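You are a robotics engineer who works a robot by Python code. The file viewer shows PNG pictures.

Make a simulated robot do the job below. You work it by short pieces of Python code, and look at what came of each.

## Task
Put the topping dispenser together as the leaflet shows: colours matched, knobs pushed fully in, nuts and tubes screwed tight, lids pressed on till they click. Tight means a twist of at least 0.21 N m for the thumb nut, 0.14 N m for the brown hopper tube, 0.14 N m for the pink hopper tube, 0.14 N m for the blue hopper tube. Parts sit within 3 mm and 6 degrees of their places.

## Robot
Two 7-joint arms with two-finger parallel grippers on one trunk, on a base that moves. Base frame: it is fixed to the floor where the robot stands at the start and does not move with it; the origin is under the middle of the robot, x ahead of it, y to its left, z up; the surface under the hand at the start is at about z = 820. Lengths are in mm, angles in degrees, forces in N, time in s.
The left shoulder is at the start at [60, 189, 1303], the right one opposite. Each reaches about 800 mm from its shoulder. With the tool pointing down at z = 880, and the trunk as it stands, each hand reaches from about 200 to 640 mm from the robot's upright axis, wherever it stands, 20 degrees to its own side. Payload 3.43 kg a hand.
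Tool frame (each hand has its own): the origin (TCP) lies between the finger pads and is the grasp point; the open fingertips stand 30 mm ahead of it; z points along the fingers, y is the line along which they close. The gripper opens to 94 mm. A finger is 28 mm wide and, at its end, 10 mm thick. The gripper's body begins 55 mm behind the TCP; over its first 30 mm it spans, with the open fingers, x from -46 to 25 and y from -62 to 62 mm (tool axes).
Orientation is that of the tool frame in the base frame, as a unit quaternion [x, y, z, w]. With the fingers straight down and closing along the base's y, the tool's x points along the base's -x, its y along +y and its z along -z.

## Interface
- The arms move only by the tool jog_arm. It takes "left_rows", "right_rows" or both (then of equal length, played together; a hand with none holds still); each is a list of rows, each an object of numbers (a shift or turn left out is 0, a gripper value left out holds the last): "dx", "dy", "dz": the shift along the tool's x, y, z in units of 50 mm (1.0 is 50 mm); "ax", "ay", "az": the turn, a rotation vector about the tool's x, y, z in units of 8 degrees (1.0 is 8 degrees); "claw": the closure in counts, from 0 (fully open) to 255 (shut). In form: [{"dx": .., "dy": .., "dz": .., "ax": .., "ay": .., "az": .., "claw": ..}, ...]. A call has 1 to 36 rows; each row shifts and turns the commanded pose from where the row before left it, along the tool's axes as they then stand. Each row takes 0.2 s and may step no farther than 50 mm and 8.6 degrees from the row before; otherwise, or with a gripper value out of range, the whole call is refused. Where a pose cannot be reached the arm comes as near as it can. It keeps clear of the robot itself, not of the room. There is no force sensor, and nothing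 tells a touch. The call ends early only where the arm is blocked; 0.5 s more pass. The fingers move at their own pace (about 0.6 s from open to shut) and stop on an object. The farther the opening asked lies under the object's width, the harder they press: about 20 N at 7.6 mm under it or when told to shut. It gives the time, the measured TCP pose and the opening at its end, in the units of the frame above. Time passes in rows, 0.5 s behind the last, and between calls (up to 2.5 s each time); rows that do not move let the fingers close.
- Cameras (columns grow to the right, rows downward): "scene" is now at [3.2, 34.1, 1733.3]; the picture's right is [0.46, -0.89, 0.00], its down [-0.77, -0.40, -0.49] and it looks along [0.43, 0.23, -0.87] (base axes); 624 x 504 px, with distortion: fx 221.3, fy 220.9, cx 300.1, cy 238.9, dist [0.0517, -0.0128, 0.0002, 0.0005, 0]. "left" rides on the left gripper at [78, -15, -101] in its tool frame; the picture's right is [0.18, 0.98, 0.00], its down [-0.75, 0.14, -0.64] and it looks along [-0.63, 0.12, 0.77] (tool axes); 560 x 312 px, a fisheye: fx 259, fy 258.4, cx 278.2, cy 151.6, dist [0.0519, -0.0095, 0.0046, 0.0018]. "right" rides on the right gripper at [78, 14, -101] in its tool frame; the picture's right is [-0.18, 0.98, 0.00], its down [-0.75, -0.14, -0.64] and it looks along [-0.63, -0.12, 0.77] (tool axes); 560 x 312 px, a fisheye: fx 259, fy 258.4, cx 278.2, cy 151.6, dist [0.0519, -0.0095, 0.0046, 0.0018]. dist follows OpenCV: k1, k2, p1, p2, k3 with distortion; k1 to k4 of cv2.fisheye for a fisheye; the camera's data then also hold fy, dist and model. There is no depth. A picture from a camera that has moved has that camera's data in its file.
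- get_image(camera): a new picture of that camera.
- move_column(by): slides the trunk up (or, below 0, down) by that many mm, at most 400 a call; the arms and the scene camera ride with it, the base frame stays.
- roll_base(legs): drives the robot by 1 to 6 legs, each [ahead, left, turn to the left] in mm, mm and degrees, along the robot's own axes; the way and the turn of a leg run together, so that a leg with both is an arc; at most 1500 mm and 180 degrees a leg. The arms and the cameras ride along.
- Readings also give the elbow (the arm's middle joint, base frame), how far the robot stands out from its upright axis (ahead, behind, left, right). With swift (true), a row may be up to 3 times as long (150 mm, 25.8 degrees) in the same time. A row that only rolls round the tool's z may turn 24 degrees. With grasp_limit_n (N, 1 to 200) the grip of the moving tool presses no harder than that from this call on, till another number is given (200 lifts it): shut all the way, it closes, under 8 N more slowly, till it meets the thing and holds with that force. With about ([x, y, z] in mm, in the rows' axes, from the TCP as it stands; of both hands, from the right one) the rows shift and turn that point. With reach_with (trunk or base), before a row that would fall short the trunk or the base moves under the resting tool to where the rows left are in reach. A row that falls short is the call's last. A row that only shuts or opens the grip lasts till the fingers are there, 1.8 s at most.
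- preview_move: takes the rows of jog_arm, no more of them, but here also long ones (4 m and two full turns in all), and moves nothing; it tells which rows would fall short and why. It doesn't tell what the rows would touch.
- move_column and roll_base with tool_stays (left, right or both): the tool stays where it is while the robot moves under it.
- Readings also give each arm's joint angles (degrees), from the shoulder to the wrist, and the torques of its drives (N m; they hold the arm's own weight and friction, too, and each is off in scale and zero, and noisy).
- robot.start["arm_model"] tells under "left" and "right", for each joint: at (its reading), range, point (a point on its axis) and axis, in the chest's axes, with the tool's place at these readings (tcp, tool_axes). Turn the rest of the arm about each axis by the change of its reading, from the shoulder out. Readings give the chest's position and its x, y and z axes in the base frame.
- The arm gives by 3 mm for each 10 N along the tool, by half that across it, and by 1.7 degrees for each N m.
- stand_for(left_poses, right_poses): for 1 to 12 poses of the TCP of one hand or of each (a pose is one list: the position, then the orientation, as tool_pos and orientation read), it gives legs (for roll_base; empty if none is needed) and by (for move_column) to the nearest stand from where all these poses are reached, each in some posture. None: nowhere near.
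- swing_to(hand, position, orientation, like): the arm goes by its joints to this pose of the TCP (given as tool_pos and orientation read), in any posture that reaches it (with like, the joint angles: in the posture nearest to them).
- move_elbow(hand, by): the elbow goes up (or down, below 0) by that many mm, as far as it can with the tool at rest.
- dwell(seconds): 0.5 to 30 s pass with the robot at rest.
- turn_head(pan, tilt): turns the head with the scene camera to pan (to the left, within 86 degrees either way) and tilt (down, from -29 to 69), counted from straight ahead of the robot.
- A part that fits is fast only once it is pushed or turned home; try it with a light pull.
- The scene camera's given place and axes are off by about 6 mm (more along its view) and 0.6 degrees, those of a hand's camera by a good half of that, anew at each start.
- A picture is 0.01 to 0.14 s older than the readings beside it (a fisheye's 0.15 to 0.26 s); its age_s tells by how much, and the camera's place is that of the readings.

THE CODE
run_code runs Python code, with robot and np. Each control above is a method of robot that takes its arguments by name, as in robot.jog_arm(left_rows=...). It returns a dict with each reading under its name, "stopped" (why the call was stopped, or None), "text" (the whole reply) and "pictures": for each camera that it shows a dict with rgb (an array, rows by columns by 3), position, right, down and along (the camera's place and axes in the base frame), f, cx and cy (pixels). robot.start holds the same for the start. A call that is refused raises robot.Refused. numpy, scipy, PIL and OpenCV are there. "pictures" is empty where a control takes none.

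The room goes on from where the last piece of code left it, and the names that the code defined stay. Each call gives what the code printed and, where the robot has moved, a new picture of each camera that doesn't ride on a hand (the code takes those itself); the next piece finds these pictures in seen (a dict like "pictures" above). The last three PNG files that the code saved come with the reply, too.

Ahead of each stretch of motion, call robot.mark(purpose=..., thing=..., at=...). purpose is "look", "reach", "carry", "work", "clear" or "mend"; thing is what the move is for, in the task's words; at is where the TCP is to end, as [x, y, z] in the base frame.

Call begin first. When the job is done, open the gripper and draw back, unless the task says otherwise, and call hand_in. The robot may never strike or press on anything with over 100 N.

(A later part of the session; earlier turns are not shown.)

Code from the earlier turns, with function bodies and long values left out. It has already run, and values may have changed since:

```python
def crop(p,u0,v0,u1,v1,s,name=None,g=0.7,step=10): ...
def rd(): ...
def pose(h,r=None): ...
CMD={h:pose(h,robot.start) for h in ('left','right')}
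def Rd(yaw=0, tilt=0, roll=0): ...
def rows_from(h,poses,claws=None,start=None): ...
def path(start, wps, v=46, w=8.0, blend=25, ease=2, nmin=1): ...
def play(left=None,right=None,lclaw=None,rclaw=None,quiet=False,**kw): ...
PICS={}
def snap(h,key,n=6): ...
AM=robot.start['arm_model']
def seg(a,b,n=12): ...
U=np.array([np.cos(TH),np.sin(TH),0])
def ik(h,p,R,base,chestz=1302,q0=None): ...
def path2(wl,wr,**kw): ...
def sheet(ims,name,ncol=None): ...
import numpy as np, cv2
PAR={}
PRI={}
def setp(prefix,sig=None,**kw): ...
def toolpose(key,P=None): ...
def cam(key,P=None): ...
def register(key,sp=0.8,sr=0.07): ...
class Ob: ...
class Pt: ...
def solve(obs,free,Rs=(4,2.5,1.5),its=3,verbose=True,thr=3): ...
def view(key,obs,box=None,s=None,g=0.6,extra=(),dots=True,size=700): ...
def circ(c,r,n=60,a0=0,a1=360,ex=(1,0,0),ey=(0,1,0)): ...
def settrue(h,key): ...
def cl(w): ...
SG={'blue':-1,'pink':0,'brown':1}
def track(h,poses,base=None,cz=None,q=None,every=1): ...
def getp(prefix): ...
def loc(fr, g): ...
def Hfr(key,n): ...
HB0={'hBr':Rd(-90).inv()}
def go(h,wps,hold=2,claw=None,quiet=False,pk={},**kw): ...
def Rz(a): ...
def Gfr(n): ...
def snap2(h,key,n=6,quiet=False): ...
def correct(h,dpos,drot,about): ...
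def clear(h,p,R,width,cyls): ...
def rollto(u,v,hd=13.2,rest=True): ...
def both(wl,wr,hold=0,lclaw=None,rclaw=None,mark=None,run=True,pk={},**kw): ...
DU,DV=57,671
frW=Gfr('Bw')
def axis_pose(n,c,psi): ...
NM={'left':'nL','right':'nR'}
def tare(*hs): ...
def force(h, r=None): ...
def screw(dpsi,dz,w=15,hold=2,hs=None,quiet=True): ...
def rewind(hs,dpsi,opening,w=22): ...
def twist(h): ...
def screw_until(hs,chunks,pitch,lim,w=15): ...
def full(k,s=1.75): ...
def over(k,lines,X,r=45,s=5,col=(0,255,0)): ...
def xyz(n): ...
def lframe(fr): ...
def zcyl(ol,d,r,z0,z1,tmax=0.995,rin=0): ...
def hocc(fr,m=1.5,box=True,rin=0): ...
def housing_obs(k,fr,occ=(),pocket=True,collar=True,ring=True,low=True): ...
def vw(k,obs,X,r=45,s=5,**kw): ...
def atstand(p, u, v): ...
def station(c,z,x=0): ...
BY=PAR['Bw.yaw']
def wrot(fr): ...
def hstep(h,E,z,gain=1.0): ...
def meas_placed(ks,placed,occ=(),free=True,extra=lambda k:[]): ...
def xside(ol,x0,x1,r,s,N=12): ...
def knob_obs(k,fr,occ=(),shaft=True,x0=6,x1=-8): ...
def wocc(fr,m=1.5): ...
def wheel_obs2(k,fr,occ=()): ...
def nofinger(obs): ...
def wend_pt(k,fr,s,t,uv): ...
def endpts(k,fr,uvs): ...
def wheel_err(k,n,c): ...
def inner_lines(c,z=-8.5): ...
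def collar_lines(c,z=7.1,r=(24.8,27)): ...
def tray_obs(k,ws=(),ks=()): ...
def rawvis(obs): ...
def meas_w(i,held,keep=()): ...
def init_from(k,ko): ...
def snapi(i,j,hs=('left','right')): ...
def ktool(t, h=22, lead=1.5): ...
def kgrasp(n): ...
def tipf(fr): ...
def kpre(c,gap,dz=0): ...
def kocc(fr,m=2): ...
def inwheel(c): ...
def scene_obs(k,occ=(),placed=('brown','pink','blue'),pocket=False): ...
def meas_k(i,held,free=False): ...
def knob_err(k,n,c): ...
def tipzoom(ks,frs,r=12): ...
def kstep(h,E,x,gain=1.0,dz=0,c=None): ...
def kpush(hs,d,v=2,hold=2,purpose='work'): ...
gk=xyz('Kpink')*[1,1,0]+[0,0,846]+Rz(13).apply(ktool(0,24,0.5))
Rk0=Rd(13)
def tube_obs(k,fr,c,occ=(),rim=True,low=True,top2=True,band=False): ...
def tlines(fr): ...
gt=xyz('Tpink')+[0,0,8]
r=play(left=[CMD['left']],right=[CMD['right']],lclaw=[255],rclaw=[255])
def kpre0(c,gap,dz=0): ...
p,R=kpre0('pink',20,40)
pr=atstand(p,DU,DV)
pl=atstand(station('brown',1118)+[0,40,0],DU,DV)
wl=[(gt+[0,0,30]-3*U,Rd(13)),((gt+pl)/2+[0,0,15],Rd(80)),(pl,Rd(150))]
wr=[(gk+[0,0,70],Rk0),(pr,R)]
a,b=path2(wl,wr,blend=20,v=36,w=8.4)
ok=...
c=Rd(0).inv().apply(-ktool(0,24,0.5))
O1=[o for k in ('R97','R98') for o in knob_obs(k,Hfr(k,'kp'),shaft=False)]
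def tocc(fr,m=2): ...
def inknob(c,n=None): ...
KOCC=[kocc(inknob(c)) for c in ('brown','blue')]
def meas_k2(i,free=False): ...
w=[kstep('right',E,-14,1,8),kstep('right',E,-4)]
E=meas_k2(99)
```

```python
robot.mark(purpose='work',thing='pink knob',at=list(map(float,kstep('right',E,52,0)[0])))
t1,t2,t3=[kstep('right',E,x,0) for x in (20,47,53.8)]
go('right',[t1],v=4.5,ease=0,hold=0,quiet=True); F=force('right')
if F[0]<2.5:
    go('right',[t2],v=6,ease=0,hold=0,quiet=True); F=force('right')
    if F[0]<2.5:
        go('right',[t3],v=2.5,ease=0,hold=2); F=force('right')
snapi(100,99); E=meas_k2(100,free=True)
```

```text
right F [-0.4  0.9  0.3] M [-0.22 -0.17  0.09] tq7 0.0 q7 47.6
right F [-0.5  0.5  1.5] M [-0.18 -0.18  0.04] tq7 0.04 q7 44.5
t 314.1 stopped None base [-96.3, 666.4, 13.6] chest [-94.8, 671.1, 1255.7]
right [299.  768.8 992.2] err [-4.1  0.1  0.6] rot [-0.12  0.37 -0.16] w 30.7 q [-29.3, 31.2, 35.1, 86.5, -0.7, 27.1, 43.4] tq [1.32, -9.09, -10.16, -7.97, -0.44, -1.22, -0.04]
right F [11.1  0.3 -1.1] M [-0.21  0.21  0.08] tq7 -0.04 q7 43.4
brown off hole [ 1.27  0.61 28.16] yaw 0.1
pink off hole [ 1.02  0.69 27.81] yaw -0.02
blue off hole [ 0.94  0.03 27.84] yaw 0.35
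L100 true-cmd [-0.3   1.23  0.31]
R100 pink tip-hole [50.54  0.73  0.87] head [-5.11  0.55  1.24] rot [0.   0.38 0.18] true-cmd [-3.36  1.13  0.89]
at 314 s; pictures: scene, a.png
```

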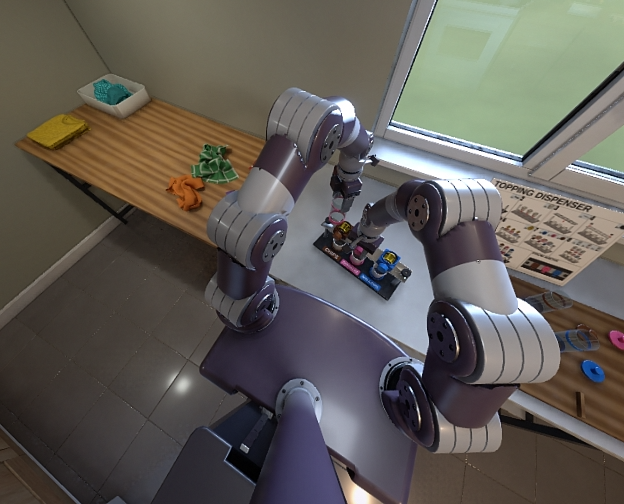

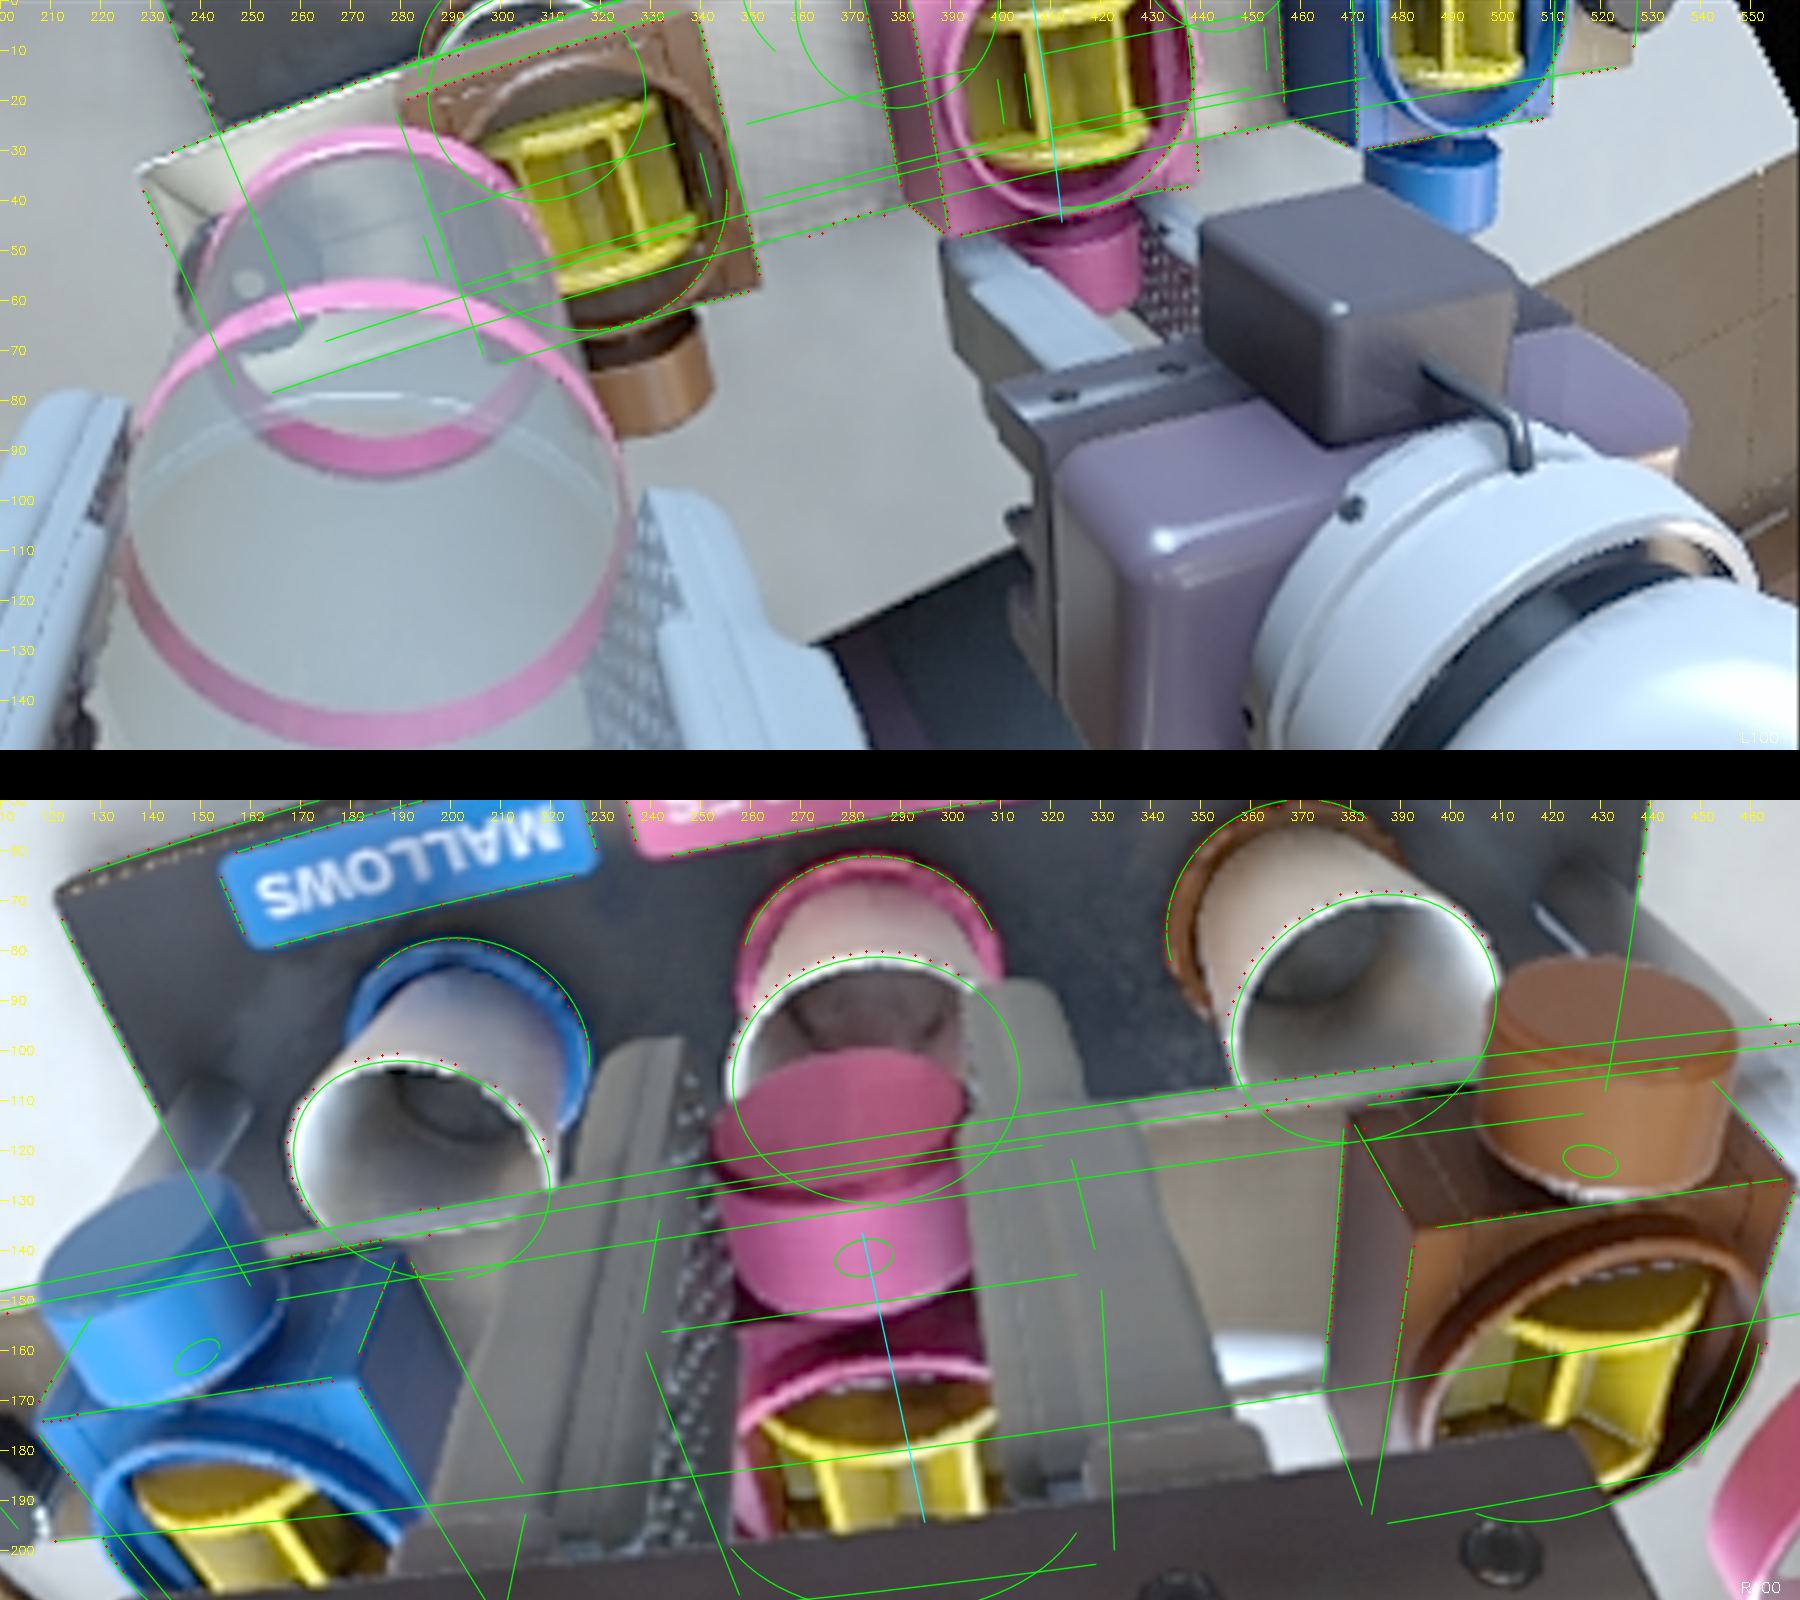

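```python
import inspect
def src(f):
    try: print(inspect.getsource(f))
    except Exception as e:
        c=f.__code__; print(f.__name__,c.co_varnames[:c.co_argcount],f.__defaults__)
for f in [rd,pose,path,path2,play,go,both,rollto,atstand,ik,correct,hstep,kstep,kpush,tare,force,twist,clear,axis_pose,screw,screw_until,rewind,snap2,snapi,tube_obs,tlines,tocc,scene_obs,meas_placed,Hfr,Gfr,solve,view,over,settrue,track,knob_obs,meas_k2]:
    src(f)
for h in ['left','right']:
    print(h,pose(h),CMD[h])
```

```text
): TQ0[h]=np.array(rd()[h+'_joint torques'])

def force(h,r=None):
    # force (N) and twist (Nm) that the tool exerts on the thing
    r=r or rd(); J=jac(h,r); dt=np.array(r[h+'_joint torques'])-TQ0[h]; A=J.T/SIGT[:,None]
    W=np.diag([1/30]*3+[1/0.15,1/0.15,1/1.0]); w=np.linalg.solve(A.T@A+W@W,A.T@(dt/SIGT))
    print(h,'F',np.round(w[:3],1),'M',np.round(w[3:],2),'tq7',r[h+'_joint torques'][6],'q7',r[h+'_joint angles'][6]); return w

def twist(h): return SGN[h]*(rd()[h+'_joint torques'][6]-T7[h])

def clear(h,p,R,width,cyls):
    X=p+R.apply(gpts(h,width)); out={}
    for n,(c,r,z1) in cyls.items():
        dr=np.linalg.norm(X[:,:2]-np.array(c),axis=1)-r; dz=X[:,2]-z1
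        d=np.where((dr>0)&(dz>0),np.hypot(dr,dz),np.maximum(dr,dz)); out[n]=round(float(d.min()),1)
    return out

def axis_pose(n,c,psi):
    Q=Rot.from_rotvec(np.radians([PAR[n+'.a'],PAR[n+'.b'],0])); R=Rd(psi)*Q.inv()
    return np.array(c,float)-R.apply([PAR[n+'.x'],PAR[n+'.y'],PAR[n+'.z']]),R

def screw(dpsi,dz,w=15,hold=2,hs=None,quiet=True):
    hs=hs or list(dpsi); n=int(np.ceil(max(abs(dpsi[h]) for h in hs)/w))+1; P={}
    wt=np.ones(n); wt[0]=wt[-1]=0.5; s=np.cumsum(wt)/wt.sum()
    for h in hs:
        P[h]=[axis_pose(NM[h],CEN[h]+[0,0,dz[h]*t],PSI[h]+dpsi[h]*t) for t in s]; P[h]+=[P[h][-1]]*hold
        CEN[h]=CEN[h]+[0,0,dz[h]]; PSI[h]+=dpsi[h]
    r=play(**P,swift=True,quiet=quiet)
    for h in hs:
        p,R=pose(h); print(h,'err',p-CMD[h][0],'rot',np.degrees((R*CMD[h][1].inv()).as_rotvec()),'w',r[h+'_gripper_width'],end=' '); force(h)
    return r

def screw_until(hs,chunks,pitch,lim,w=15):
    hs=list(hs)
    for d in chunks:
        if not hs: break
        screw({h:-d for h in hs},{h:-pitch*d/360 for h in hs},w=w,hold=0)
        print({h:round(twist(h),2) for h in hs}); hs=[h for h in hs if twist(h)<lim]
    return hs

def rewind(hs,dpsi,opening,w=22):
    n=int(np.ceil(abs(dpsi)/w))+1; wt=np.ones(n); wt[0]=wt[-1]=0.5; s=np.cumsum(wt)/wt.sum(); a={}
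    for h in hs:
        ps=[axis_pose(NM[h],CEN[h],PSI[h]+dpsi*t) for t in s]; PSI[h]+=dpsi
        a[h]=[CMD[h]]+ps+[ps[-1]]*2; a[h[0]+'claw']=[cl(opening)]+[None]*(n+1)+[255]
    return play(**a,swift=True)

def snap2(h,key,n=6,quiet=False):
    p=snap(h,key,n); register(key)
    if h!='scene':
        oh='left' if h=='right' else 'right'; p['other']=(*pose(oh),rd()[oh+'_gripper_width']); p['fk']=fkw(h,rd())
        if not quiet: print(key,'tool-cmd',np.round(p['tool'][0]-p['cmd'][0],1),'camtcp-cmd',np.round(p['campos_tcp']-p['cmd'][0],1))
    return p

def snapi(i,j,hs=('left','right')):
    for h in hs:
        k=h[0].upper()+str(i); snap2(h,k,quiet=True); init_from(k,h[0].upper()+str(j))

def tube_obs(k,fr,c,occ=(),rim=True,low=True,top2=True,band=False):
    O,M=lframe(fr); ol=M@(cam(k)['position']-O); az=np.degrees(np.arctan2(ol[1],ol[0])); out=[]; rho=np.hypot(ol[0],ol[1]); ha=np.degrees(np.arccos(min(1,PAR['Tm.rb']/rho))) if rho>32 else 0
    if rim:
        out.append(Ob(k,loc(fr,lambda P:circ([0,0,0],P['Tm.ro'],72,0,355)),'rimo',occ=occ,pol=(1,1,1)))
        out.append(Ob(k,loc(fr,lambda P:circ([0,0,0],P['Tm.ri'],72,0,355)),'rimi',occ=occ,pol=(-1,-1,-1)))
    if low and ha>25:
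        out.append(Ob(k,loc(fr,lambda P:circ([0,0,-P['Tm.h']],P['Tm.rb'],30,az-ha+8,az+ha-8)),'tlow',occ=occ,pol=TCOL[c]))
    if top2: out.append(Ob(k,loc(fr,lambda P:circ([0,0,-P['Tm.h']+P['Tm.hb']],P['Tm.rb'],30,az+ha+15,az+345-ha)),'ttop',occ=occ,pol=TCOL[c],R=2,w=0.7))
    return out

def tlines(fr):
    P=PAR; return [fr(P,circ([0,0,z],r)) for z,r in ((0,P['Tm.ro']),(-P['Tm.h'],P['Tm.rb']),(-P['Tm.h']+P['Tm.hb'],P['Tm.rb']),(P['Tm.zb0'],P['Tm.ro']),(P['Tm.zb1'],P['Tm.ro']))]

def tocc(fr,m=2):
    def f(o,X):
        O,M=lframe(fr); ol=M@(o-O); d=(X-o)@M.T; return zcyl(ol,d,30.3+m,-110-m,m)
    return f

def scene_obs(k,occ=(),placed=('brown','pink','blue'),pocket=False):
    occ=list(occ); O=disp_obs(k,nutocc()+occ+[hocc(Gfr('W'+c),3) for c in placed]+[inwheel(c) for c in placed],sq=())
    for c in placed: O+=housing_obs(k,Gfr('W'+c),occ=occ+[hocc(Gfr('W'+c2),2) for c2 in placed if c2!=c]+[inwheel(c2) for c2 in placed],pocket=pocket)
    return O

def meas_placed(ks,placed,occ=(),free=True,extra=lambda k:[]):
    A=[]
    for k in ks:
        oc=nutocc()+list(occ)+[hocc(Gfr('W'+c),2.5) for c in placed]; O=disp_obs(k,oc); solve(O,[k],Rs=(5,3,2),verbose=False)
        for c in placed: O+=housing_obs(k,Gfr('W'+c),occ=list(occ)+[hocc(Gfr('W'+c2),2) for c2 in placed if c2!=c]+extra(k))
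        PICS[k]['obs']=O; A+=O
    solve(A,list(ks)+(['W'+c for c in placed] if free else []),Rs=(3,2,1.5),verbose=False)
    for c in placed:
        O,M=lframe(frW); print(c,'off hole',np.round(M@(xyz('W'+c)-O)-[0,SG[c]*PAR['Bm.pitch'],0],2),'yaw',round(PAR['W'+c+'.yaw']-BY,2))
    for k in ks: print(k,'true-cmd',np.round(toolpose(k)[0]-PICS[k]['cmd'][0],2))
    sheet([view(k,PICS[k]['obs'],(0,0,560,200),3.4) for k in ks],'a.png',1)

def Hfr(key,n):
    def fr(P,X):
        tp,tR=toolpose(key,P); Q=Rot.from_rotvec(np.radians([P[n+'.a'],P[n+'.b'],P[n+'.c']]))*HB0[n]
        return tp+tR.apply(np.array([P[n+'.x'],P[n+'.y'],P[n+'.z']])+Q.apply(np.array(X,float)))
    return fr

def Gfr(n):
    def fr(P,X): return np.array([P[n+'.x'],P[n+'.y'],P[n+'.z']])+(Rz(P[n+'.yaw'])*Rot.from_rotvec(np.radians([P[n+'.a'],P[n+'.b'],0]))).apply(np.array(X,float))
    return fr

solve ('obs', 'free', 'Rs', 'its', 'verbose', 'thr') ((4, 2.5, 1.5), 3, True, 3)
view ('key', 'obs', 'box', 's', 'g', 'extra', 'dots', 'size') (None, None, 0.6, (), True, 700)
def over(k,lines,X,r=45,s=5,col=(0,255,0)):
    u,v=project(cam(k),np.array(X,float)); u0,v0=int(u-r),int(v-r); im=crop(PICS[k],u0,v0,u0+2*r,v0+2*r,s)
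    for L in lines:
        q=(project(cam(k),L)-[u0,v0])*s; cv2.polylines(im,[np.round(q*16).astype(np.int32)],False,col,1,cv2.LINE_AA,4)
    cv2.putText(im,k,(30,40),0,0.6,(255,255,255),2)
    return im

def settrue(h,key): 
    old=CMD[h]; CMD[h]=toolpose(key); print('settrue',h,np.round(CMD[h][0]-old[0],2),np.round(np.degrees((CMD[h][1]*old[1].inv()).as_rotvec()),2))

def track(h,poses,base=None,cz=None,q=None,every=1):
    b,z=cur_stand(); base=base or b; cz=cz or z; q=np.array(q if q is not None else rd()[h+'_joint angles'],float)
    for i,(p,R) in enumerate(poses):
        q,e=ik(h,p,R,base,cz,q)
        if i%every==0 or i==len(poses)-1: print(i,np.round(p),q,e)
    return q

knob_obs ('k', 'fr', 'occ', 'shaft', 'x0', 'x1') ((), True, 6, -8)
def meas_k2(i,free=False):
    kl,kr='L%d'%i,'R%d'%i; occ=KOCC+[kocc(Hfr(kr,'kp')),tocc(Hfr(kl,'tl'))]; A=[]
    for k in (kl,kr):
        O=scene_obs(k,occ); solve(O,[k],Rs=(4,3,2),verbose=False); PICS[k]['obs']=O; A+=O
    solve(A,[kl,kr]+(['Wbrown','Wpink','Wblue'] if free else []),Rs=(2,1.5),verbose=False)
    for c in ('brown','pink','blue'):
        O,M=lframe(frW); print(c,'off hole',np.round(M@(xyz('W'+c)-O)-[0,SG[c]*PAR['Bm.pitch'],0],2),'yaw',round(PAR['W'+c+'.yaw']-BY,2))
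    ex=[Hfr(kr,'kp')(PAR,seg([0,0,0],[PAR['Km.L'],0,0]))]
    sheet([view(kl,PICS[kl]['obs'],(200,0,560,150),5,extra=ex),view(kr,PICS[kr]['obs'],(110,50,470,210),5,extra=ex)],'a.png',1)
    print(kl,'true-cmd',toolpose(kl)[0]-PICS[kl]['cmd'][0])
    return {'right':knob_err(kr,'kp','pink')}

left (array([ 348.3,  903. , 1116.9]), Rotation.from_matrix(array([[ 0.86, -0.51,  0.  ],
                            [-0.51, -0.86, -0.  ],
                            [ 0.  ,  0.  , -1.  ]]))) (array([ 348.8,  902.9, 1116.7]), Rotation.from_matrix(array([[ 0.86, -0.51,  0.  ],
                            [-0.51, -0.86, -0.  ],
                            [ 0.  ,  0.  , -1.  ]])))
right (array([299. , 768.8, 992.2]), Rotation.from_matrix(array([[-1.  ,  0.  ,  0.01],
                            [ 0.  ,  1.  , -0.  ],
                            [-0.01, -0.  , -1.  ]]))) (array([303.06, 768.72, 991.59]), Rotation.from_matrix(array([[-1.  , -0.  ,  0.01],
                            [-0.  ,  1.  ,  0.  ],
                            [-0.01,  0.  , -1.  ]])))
at 314 s; pictures: none, as the robot has not moved
```

```python
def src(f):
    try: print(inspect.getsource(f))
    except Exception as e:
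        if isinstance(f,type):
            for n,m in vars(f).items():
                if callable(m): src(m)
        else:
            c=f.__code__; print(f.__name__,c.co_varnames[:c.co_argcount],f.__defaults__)
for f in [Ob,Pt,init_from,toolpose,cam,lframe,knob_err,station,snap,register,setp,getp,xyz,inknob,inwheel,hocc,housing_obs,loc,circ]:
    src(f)
print({k:round(v,2) for k,v in PAR.items() if k[:2] in('Tm','tl','Tb','Tp','Hm','Km','kp','Wb','Wp')})
```

```text
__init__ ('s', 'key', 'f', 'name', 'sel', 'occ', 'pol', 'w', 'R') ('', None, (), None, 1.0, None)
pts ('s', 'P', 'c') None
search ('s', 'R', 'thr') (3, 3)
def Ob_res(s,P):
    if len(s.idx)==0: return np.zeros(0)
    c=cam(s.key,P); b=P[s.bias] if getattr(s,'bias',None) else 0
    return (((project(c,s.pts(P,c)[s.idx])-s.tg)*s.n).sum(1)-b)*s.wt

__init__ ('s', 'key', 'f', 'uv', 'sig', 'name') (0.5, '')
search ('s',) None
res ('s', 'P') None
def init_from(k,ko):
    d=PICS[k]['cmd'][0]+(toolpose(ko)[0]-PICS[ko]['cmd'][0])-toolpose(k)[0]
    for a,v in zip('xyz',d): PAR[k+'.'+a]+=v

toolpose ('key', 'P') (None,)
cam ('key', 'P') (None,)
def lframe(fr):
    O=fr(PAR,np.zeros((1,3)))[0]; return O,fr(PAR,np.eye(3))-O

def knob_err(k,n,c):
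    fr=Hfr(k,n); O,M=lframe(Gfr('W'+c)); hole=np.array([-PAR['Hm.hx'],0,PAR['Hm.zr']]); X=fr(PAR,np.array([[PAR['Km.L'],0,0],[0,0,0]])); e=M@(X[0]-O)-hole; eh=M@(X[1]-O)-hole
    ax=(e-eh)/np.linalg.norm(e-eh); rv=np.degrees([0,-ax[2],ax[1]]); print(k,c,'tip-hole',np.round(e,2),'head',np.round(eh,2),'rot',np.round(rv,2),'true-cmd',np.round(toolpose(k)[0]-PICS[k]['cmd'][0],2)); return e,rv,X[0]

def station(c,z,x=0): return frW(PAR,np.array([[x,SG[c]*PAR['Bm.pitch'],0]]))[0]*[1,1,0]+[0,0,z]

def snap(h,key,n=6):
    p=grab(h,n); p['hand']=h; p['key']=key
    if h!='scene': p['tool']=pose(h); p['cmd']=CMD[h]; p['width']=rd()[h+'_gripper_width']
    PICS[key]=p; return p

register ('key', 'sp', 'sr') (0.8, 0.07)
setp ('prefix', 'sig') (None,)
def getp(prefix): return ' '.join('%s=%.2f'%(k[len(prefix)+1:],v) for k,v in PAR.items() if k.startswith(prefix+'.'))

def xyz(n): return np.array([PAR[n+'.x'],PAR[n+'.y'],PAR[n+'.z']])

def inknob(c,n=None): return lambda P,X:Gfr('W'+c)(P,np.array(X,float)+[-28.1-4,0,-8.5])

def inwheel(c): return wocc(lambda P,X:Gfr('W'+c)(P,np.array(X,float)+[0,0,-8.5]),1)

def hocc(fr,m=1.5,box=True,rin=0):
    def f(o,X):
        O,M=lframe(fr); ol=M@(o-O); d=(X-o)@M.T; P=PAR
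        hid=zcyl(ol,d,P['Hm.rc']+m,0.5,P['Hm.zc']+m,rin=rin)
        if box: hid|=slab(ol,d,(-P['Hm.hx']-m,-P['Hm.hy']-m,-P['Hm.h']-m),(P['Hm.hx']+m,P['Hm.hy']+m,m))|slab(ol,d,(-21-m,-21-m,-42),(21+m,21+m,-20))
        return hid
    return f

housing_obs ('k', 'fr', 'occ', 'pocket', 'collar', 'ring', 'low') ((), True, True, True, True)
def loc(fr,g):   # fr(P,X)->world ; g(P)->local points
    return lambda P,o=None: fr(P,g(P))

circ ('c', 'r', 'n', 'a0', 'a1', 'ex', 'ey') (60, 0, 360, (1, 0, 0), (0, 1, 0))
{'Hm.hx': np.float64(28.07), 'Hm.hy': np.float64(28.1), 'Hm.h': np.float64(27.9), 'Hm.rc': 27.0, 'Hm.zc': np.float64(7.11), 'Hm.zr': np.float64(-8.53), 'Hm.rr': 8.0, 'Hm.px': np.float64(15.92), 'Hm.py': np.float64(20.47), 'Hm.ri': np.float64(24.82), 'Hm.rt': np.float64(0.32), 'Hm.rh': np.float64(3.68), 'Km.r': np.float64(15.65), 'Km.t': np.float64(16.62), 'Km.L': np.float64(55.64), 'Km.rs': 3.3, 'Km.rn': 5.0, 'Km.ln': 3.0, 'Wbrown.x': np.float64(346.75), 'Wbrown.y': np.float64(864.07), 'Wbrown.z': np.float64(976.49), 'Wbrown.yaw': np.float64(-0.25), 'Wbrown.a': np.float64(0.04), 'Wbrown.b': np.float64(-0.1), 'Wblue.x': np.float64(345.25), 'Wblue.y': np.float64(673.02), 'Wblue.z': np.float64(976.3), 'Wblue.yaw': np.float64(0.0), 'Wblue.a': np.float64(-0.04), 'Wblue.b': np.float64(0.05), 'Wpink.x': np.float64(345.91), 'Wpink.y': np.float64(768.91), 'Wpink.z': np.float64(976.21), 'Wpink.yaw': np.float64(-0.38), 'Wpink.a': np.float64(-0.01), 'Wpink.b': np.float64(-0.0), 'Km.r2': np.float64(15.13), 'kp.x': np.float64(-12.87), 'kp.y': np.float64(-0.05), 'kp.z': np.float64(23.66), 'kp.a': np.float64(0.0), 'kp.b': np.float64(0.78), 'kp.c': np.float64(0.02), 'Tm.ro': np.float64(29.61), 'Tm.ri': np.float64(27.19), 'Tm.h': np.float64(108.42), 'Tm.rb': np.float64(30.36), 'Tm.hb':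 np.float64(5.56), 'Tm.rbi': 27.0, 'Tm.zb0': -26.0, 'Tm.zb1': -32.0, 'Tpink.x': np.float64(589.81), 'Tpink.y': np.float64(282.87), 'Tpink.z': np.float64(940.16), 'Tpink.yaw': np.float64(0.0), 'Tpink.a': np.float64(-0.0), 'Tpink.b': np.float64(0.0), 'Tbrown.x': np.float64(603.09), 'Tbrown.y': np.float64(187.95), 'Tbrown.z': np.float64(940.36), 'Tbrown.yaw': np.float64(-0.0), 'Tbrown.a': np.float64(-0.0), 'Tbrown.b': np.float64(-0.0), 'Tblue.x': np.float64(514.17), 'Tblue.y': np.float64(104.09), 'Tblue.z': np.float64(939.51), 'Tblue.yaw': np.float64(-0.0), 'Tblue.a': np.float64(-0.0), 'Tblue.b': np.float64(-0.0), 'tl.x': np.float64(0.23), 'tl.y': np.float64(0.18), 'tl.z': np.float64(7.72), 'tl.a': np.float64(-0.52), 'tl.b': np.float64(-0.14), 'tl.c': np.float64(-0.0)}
at 314 s; pictures: none, as the robot has not moved
```

View /tmp

```text
4.0K	/tmp
```

```python
import os
print(os.getcwd())
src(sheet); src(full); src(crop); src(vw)
s=snap('scene','Sx',3)
sheet([full('L100',2),full('R100',2)],'a.png',1)
from PIL import Image
Image.fromarray(np.clip(full('Sx',2),0,255).astype(np.uint8)).save('b.png')
```

```text
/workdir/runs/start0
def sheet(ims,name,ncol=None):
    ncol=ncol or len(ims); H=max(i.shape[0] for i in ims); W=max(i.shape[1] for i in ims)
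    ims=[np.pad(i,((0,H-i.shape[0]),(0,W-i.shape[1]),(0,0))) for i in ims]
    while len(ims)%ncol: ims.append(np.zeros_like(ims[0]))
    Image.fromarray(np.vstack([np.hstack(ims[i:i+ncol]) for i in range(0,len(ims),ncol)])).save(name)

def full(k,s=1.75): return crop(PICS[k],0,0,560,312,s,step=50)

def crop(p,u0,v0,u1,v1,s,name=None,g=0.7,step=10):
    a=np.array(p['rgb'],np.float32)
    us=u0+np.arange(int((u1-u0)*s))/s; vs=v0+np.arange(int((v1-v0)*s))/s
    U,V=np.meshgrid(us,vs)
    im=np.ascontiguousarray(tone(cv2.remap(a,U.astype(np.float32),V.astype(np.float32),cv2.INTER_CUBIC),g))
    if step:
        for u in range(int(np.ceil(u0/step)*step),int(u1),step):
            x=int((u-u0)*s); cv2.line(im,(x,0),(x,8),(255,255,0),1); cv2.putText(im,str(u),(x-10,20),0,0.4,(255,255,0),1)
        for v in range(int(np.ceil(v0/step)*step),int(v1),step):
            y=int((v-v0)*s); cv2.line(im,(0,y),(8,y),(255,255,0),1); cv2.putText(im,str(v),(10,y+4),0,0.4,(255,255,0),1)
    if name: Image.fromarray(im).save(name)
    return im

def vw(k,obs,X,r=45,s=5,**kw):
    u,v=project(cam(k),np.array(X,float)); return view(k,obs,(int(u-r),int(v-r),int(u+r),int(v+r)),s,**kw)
at 314 s; pictures: a.png, b.png
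```

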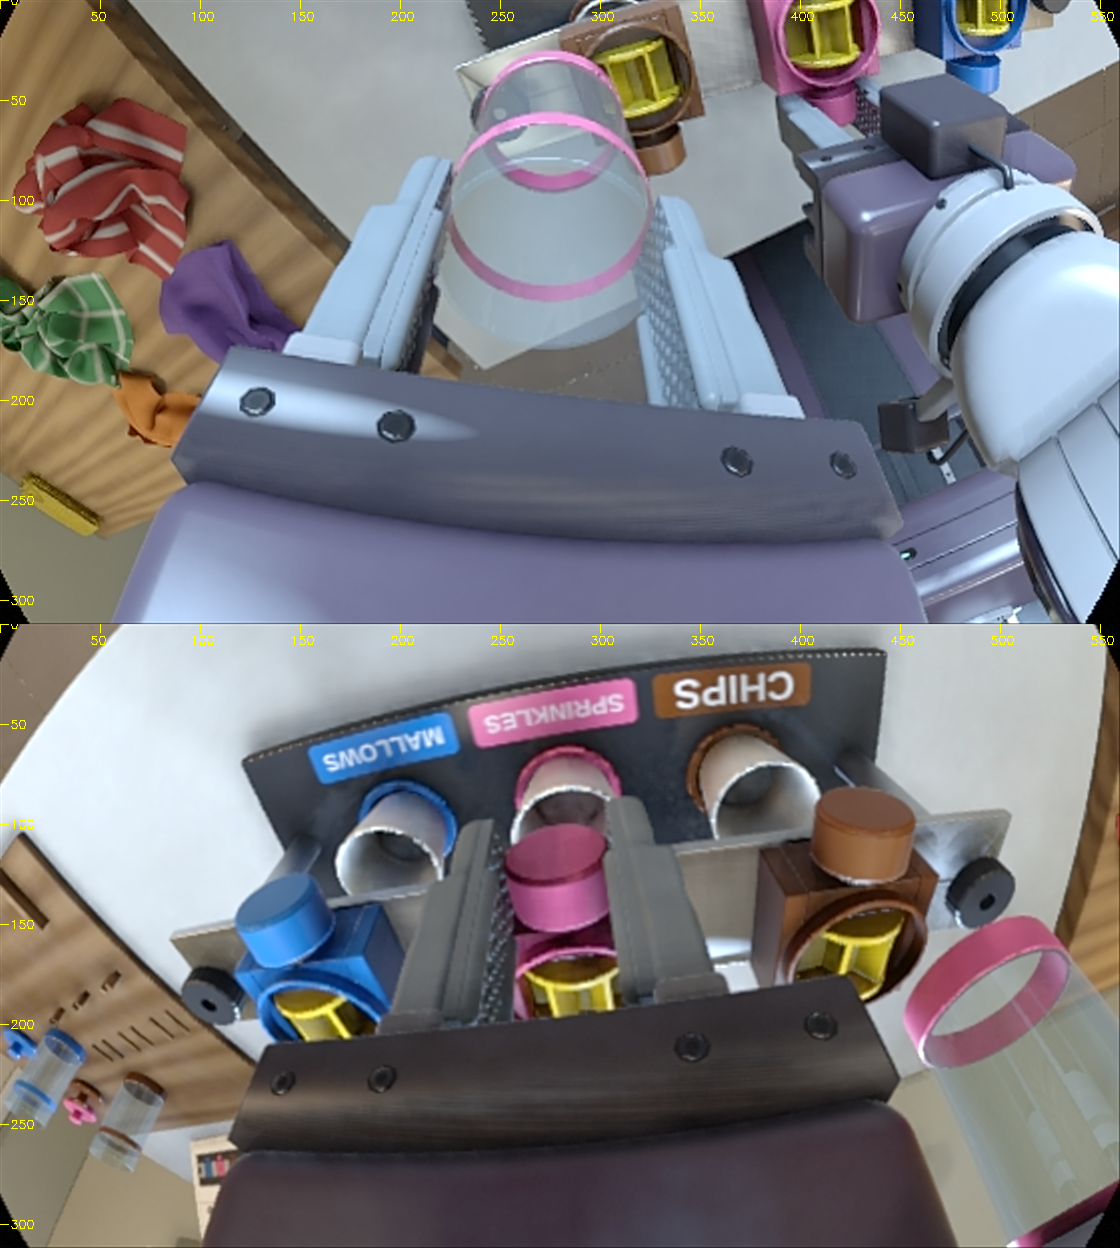

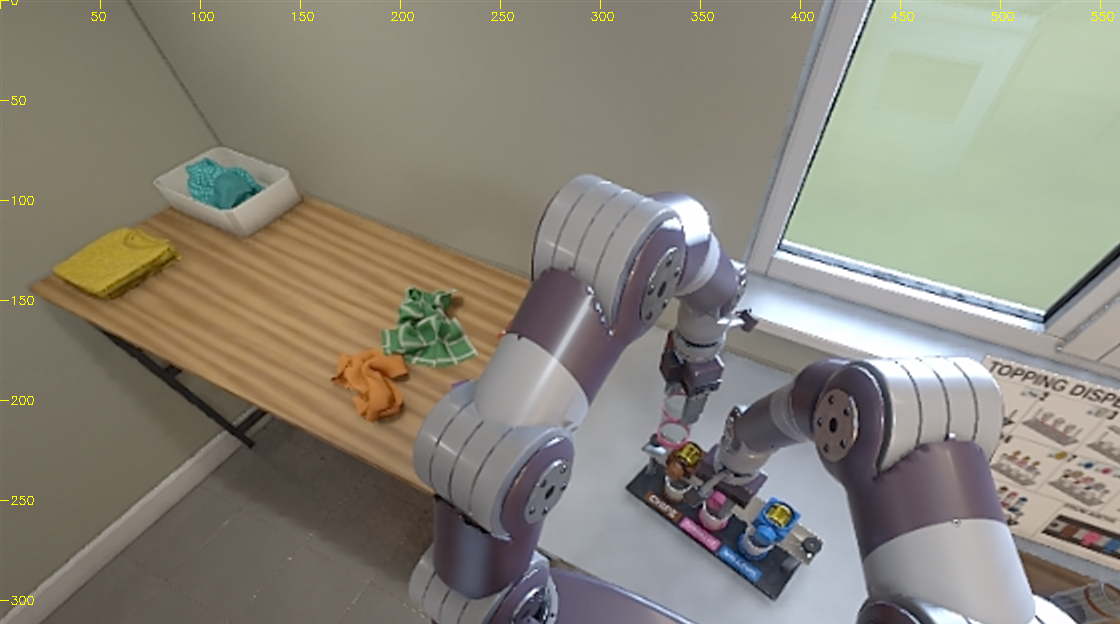

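```python
print(AM['left']['range'],AM['right']['range'])
p,R=CMD['right']; ax=Rz(BY).apply([1,0,0])
e1=(p-1.5*ax,R); e2=(p-3.0*ax,R)
up=p-6*ax+[0,0,48]
pr=[e1,e2,e2,e2]+path(e2,[(up,R),(np.array([320,660,1075.]),Rd(45)),(np.array([350,560,1100.]),Rd(150))],v=36,w=16,blend=20)
rc=[None,None,cl(46),None]+[None]*4+[cl(76)]
NM['left']='tl'
cen=np.r_[xyz('Wpink')[:2],976.3+110+18]
tgt=axis_pose('tl',cen,150)
pl=path(CMD['left'],[(np.r_[tgt[0][:2]+[0,30],1116],tgt[1]),tgt],v=28)
pl=[CMD['left']]*(len(pr)-len(pl))+pl
for i,(a,b) in enumerate(zip(pl,pr)): print(i,np.round(a[0]),np.round(b[0]),round(np.linalg.norm((a[0]-b[0])[:2])))
pl+= [pl[-1]]*2; pr+=[pr[-1]]*2
print(robot.preview_move(left_rows=rows_from('left',pl),right_rows=rows_from('right',pr))['text'])
track('right',pr,every=4); track('left',pl,every=6)
```

```text
[[-129.0, 129.0], [-18.0, 155.0], [-26.0, 95.0], [2.0, 147.0], [-164.0, 164.0], [-115.0, 55.0], [-172.0, 172.0]] [[-129.0, 129.0], [-18.0, 155.0], [-26.0, 95.0], [2.0, 147.0], [-164.0, 164.0], [-115.0, 55.0], [-172.0, 172.0]]
0 [ 349.  903. 1117.] [302. 769. 992.] 142
1 [ 349.  903. 1117.] [300. 769. 992.] 143
2 [ 349.  903. 1117.] [300. 769. 992.] 143
3 [ 349.  903. 1117.] [300. 769. 992.] 143
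4 [ 349.  903. 1117.] [ 299.  769. 1003.] 143
5 [ 349.  903. 1117.] [ 298.  768. 1025.] 144
6 [ 349.  903. 1117.] [ 301.  751. 1045.] 159
7 [ 349.  903. 1117.] [ 307.  720. 1055.] 187
8 [ 349.  903. 1117.] [ 314.  689. 1066.] 217
9 [ 349.  903. 1117.] [ 320.  661. 1074.] 244
10 [ 349.  903. 1117.] [ 325.  645. 1079.] 259
11 [ 349.  894. 1117.] [ 329.  631. 1082.] 264
12 [ 348.  876. 1117.] [ 333.  617. 1086.] 260
13 [ 347.  849. 1116.] [ 337.  602. 1089.] 247
14 [ 346.  822. 1116.] [ 342.  588. 1093.] 234
15 [ 346.  796. 1115.] [ 346.  574. 1096.] 222
16 [ 346.  778. 1113.] [ 349.  565. 1099.] 213
17 [ 346.  769. 1112.] [ 350.  560. 1100.] 209
every row is in reach
0 [302. 769. 992.] [-29.  32.  35.  86.  -1.  27.  44.] 0.0
4 [ 299.  769. 1003.] [-30.  30.  35.  87.  -1.  28.  44.] 0.0
8 [ 314.  689. 1066.] [-18.  16.  35.  97.  -0.  32.  -1.] 0.0
12 [ 333.  617. 1086.] [ -6.  11.  35. 100.  -0.  34. -71.] 0.0
16 [ 349.  565. 1099.] [   2.   10.   35.  100.   -0.   36. -134.] 0.0
19 [ 350.  560. 1100.] [   3.   10.   34.  100.   -0.   36. -140.] 0.0
0 [ 349.  903. 1117.] [ -8.  25.  24.  84.   0.  47. 145.] 0.0
6 [ 349.  903. 1117.] [ -8.  25.  24.  84.   0.  47. 145.] 0.0
12 [ 348.  876. 1117.] [-12.  24.  24.  85.  -0.  47. 148.] 0.0
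18 [ 346.  769. 1112.] [-26.  26.  24.  83.  -0.  47. 163.] 0.0
19 [ 346.  769. 1112.] [-26.  26.  24.  83.  -0.  47. 163.] 0.0
at 314 s; pictures: scene
```

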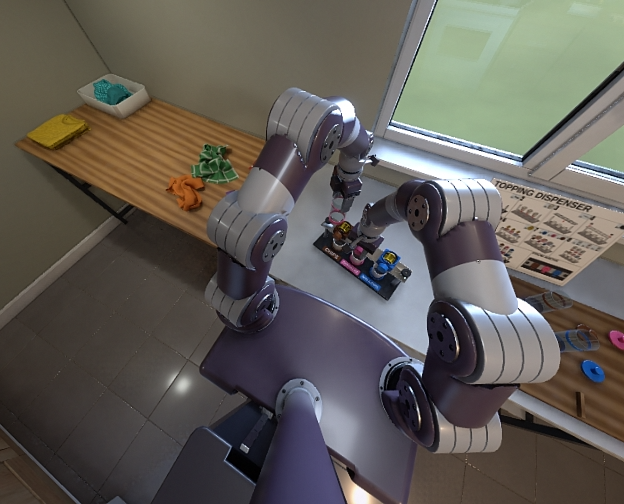

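```python
pr=[e1,e2,e2,e2]+path(e2,[(up,R)],v=26,ease=1)
robot.mark(purpose='clear',thing='pink knob',at=[float(x) for x in up])
r=play(right=pr+[pr[-1]],rclaw=[None,None,cl(46)])
snapi(101,100)
sheet([full('L101',2),full('R101',2)],'a.png',1)
```

```text
t 316.1 stopped None base [-96.2, 666.4, 13.6] chest [-93.4, 669.7, 1254.7]
right [ 297.2  767.7 1039.7] err [ 0.1 -1.1  0.1] rot [ 0.23 -0.09 -0.27] w 45.6 q [-29.7, 24.1, 33.2, 90.4, -0.8, 31.5, 43.9] tq [-2.74, -7.8, -8.71, -5.46, 0.2, 0.26, 0.05]
at 316 s; pictures: scene, a.png
```

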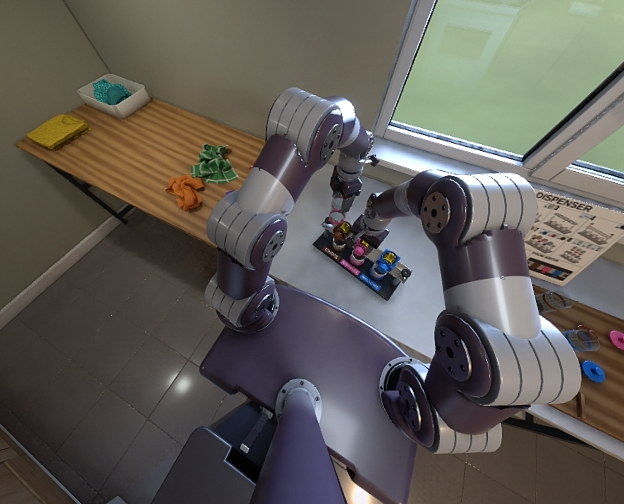

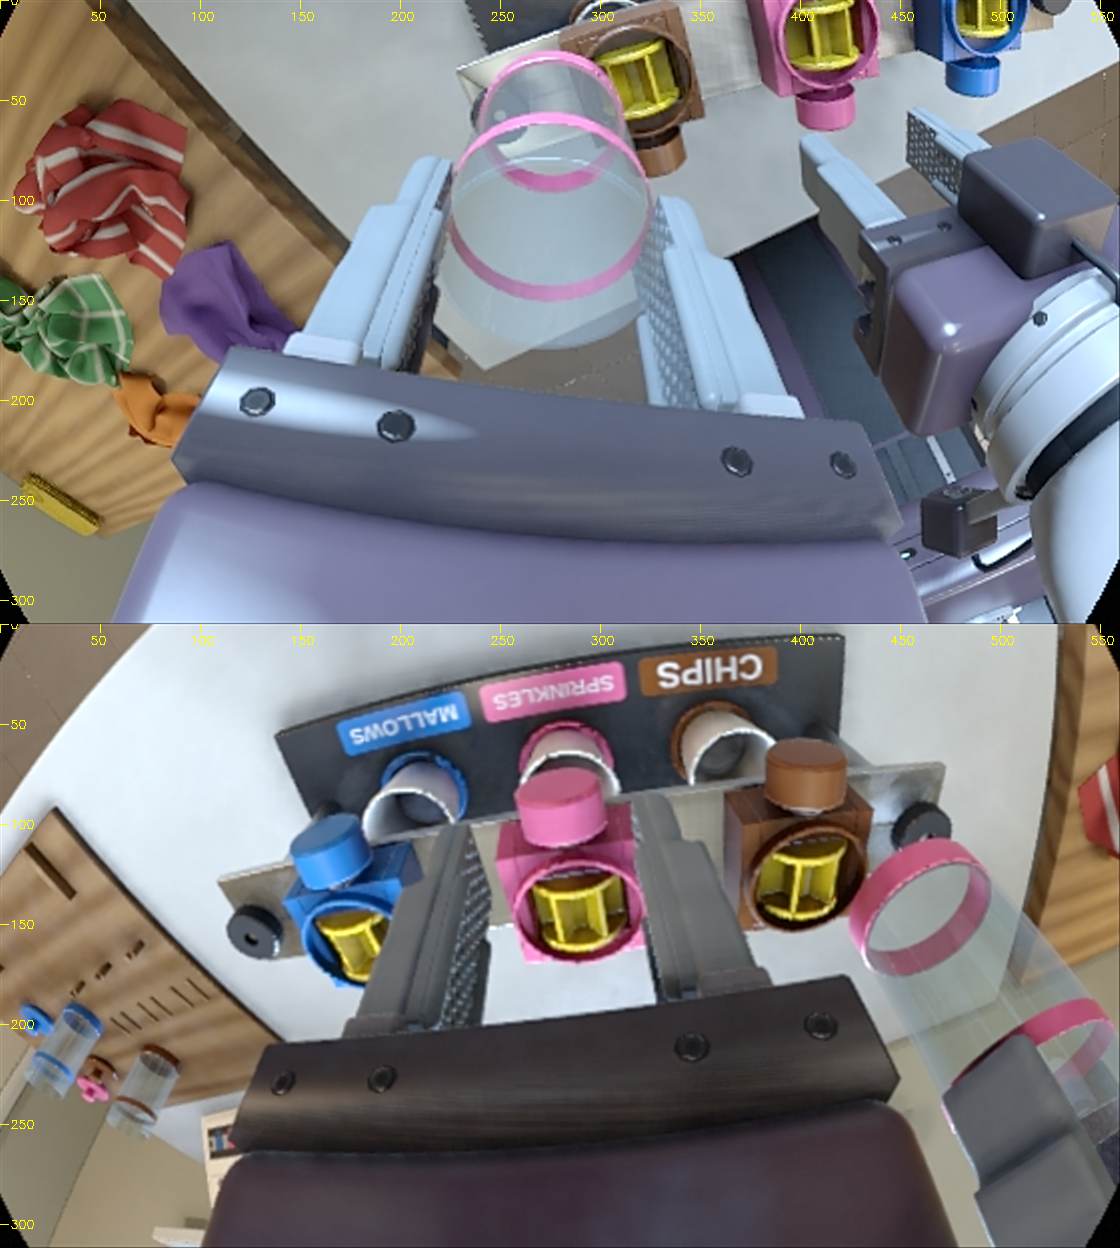

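```python
print([k for k in PAR if k[0]=='K' or k[0]=='k'])
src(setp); 
import dis
for c in ('brown','pink','blue'):
    setp('N'+c,sig=None,x=-28.1-4,y=0,z=-8.5) if False else None
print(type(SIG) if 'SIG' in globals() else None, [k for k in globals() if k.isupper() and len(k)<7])
```

```text
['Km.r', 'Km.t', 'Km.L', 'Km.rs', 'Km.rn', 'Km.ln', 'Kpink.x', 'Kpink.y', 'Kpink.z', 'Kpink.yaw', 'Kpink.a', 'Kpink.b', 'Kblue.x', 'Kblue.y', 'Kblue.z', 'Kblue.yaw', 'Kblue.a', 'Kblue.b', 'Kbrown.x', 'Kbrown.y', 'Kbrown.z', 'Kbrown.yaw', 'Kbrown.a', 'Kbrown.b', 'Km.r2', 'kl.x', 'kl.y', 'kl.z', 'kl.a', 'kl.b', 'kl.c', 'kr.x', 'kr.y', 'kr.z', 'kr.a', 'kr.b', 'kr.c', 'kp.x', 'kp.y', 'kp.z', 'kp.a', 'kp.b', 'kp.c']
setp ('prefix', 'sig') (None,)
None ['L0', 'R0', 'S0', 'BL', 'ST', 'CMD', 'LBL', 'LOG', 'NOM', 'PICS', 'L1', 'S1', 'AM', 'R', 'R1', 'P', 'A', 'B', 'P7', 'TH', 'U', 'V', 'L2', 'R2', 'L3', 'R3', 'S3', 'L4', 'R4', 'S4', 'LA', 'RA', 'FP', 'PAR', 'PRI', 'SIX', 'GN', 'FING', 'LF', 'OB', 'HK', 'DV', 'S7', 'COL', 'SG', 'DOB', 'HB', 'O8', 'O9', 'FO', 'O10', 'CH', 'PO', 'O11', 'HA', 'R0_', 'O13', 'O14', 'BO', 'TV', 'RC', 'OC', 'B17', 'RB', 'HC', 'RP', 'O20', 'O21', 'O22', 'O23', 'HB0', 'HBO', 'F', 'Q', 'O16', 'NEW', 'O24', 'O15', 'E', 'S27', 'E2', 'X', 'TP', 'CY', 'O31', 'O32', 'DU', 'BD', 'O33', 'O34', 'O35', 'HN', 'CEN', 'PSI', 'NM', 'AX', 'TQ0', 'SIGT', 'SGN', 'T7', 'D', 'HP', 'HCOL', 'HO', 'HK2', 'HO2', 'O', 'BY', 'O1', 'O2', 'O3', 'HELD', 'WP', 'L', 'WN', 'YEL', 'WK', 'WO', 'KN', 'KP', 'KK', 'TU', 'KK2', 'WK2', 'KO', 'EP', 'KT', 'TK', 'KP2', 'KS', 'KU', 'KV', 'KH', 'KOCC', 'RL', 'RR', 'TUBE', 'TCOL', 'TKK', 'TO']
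at 316 s; pictures: none, as the robot has not moved
```

```python
import dis
print(PRI.get('Kbrown.x'),PRI.get('kp.x'),PRI.get('Wpink.x'))
def kfr(c):
    n='N'+c
    return lambda P,X:Gfr('W'+c)(P,np.array(X,float)+[-28.1-P[n+'.gap'],P[n+'.y'],-8.5+P[n+'.z']])
for c in ('brown','pink','blue'):
    for a,v,s in (('gap',4,5),('y',0,0.5),('z',0,0.3)):
        PAR['N'+c+'.'+a]=v; PRI['N'+c+'.'+a]=(v,s)
KOCC=[kocc(kfr(c)) for c in ('brown','pink','blue')]
def meas_knobs(ks,occ=lambda k:[],boxes=None,placed=('brown','pink','blue'),show_=True):
    A=[]
    for k in ks:
        O=scene_obs(k,KOCC+occ(k)); solve(O,[k],Rs=(4,3,2),verbose=False); PICS[k]['obs']=O; A+=O
    solve(A,list(ks)+['W'+c for c in placed],Rs=(2,1.5),verbose=False)
    for c in placed:
        O,M=lframe(frW); print(c,'off hole',np.round(M@(xyz('W'+c)-O)-[0,SG[c]*PAR['Bm.pitch'],0],2),'yaw',round(PAR['W'+c+'.yaw']-BY,2))
    B=[]
    for k in ks:
        for c in placed:
            o=knob_obs(k,kfr(c),occ=occ(k)+[hocc(Gfr('W'+c2),0.5) for c2 in placed],shaft=False); B+=o; PICS[k]['obs']=PICS[k]['obs']+o
    solve(B,['N'+c for c in placed],Rs=(3,2,1.5),verbose=False)
    for c in placed: print(c,getp('N'+c))
    for k in ks: print(k,'true-cmd',np.round(toolpose(k)[0]-PICS[k]['cmd'][0],2))
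    if show_: sheet([view(k,PICS[k]['obs'],b,1800/(b[2]-b[0])) for k,b in zip(ks,boxes)],'a.png',1)
meas_knobs(['L101','R101'],occ=lambda k:[tocc(Hfr('L101','tl'))],boxes=[(220,0,560,130),(100,40,480,200)])
```

```text
(387.39334903980154, 5) (-13.5, 2) (344.88997804662756, 1.5)
brown off hole [ 1.49  0.58 28.19] yaw 0.07
pink off hole [ 1.05  1.09 27.85] yaw 0.1
blue off hole [ 1.14  0.19 27.84] yaw 1.15
brown gap=5.31 y=0.32 z=-0.51
pink gap=5.05 y=0.18 z=-0.10
blue gap=5.08 y=0.98 z=-0.14
L101 true-cmd [ 0.81  1.23 -0.18]
R101 true-cmd [0.08 0.22 0.2 ]
at 316 s; pictures: a.png
```

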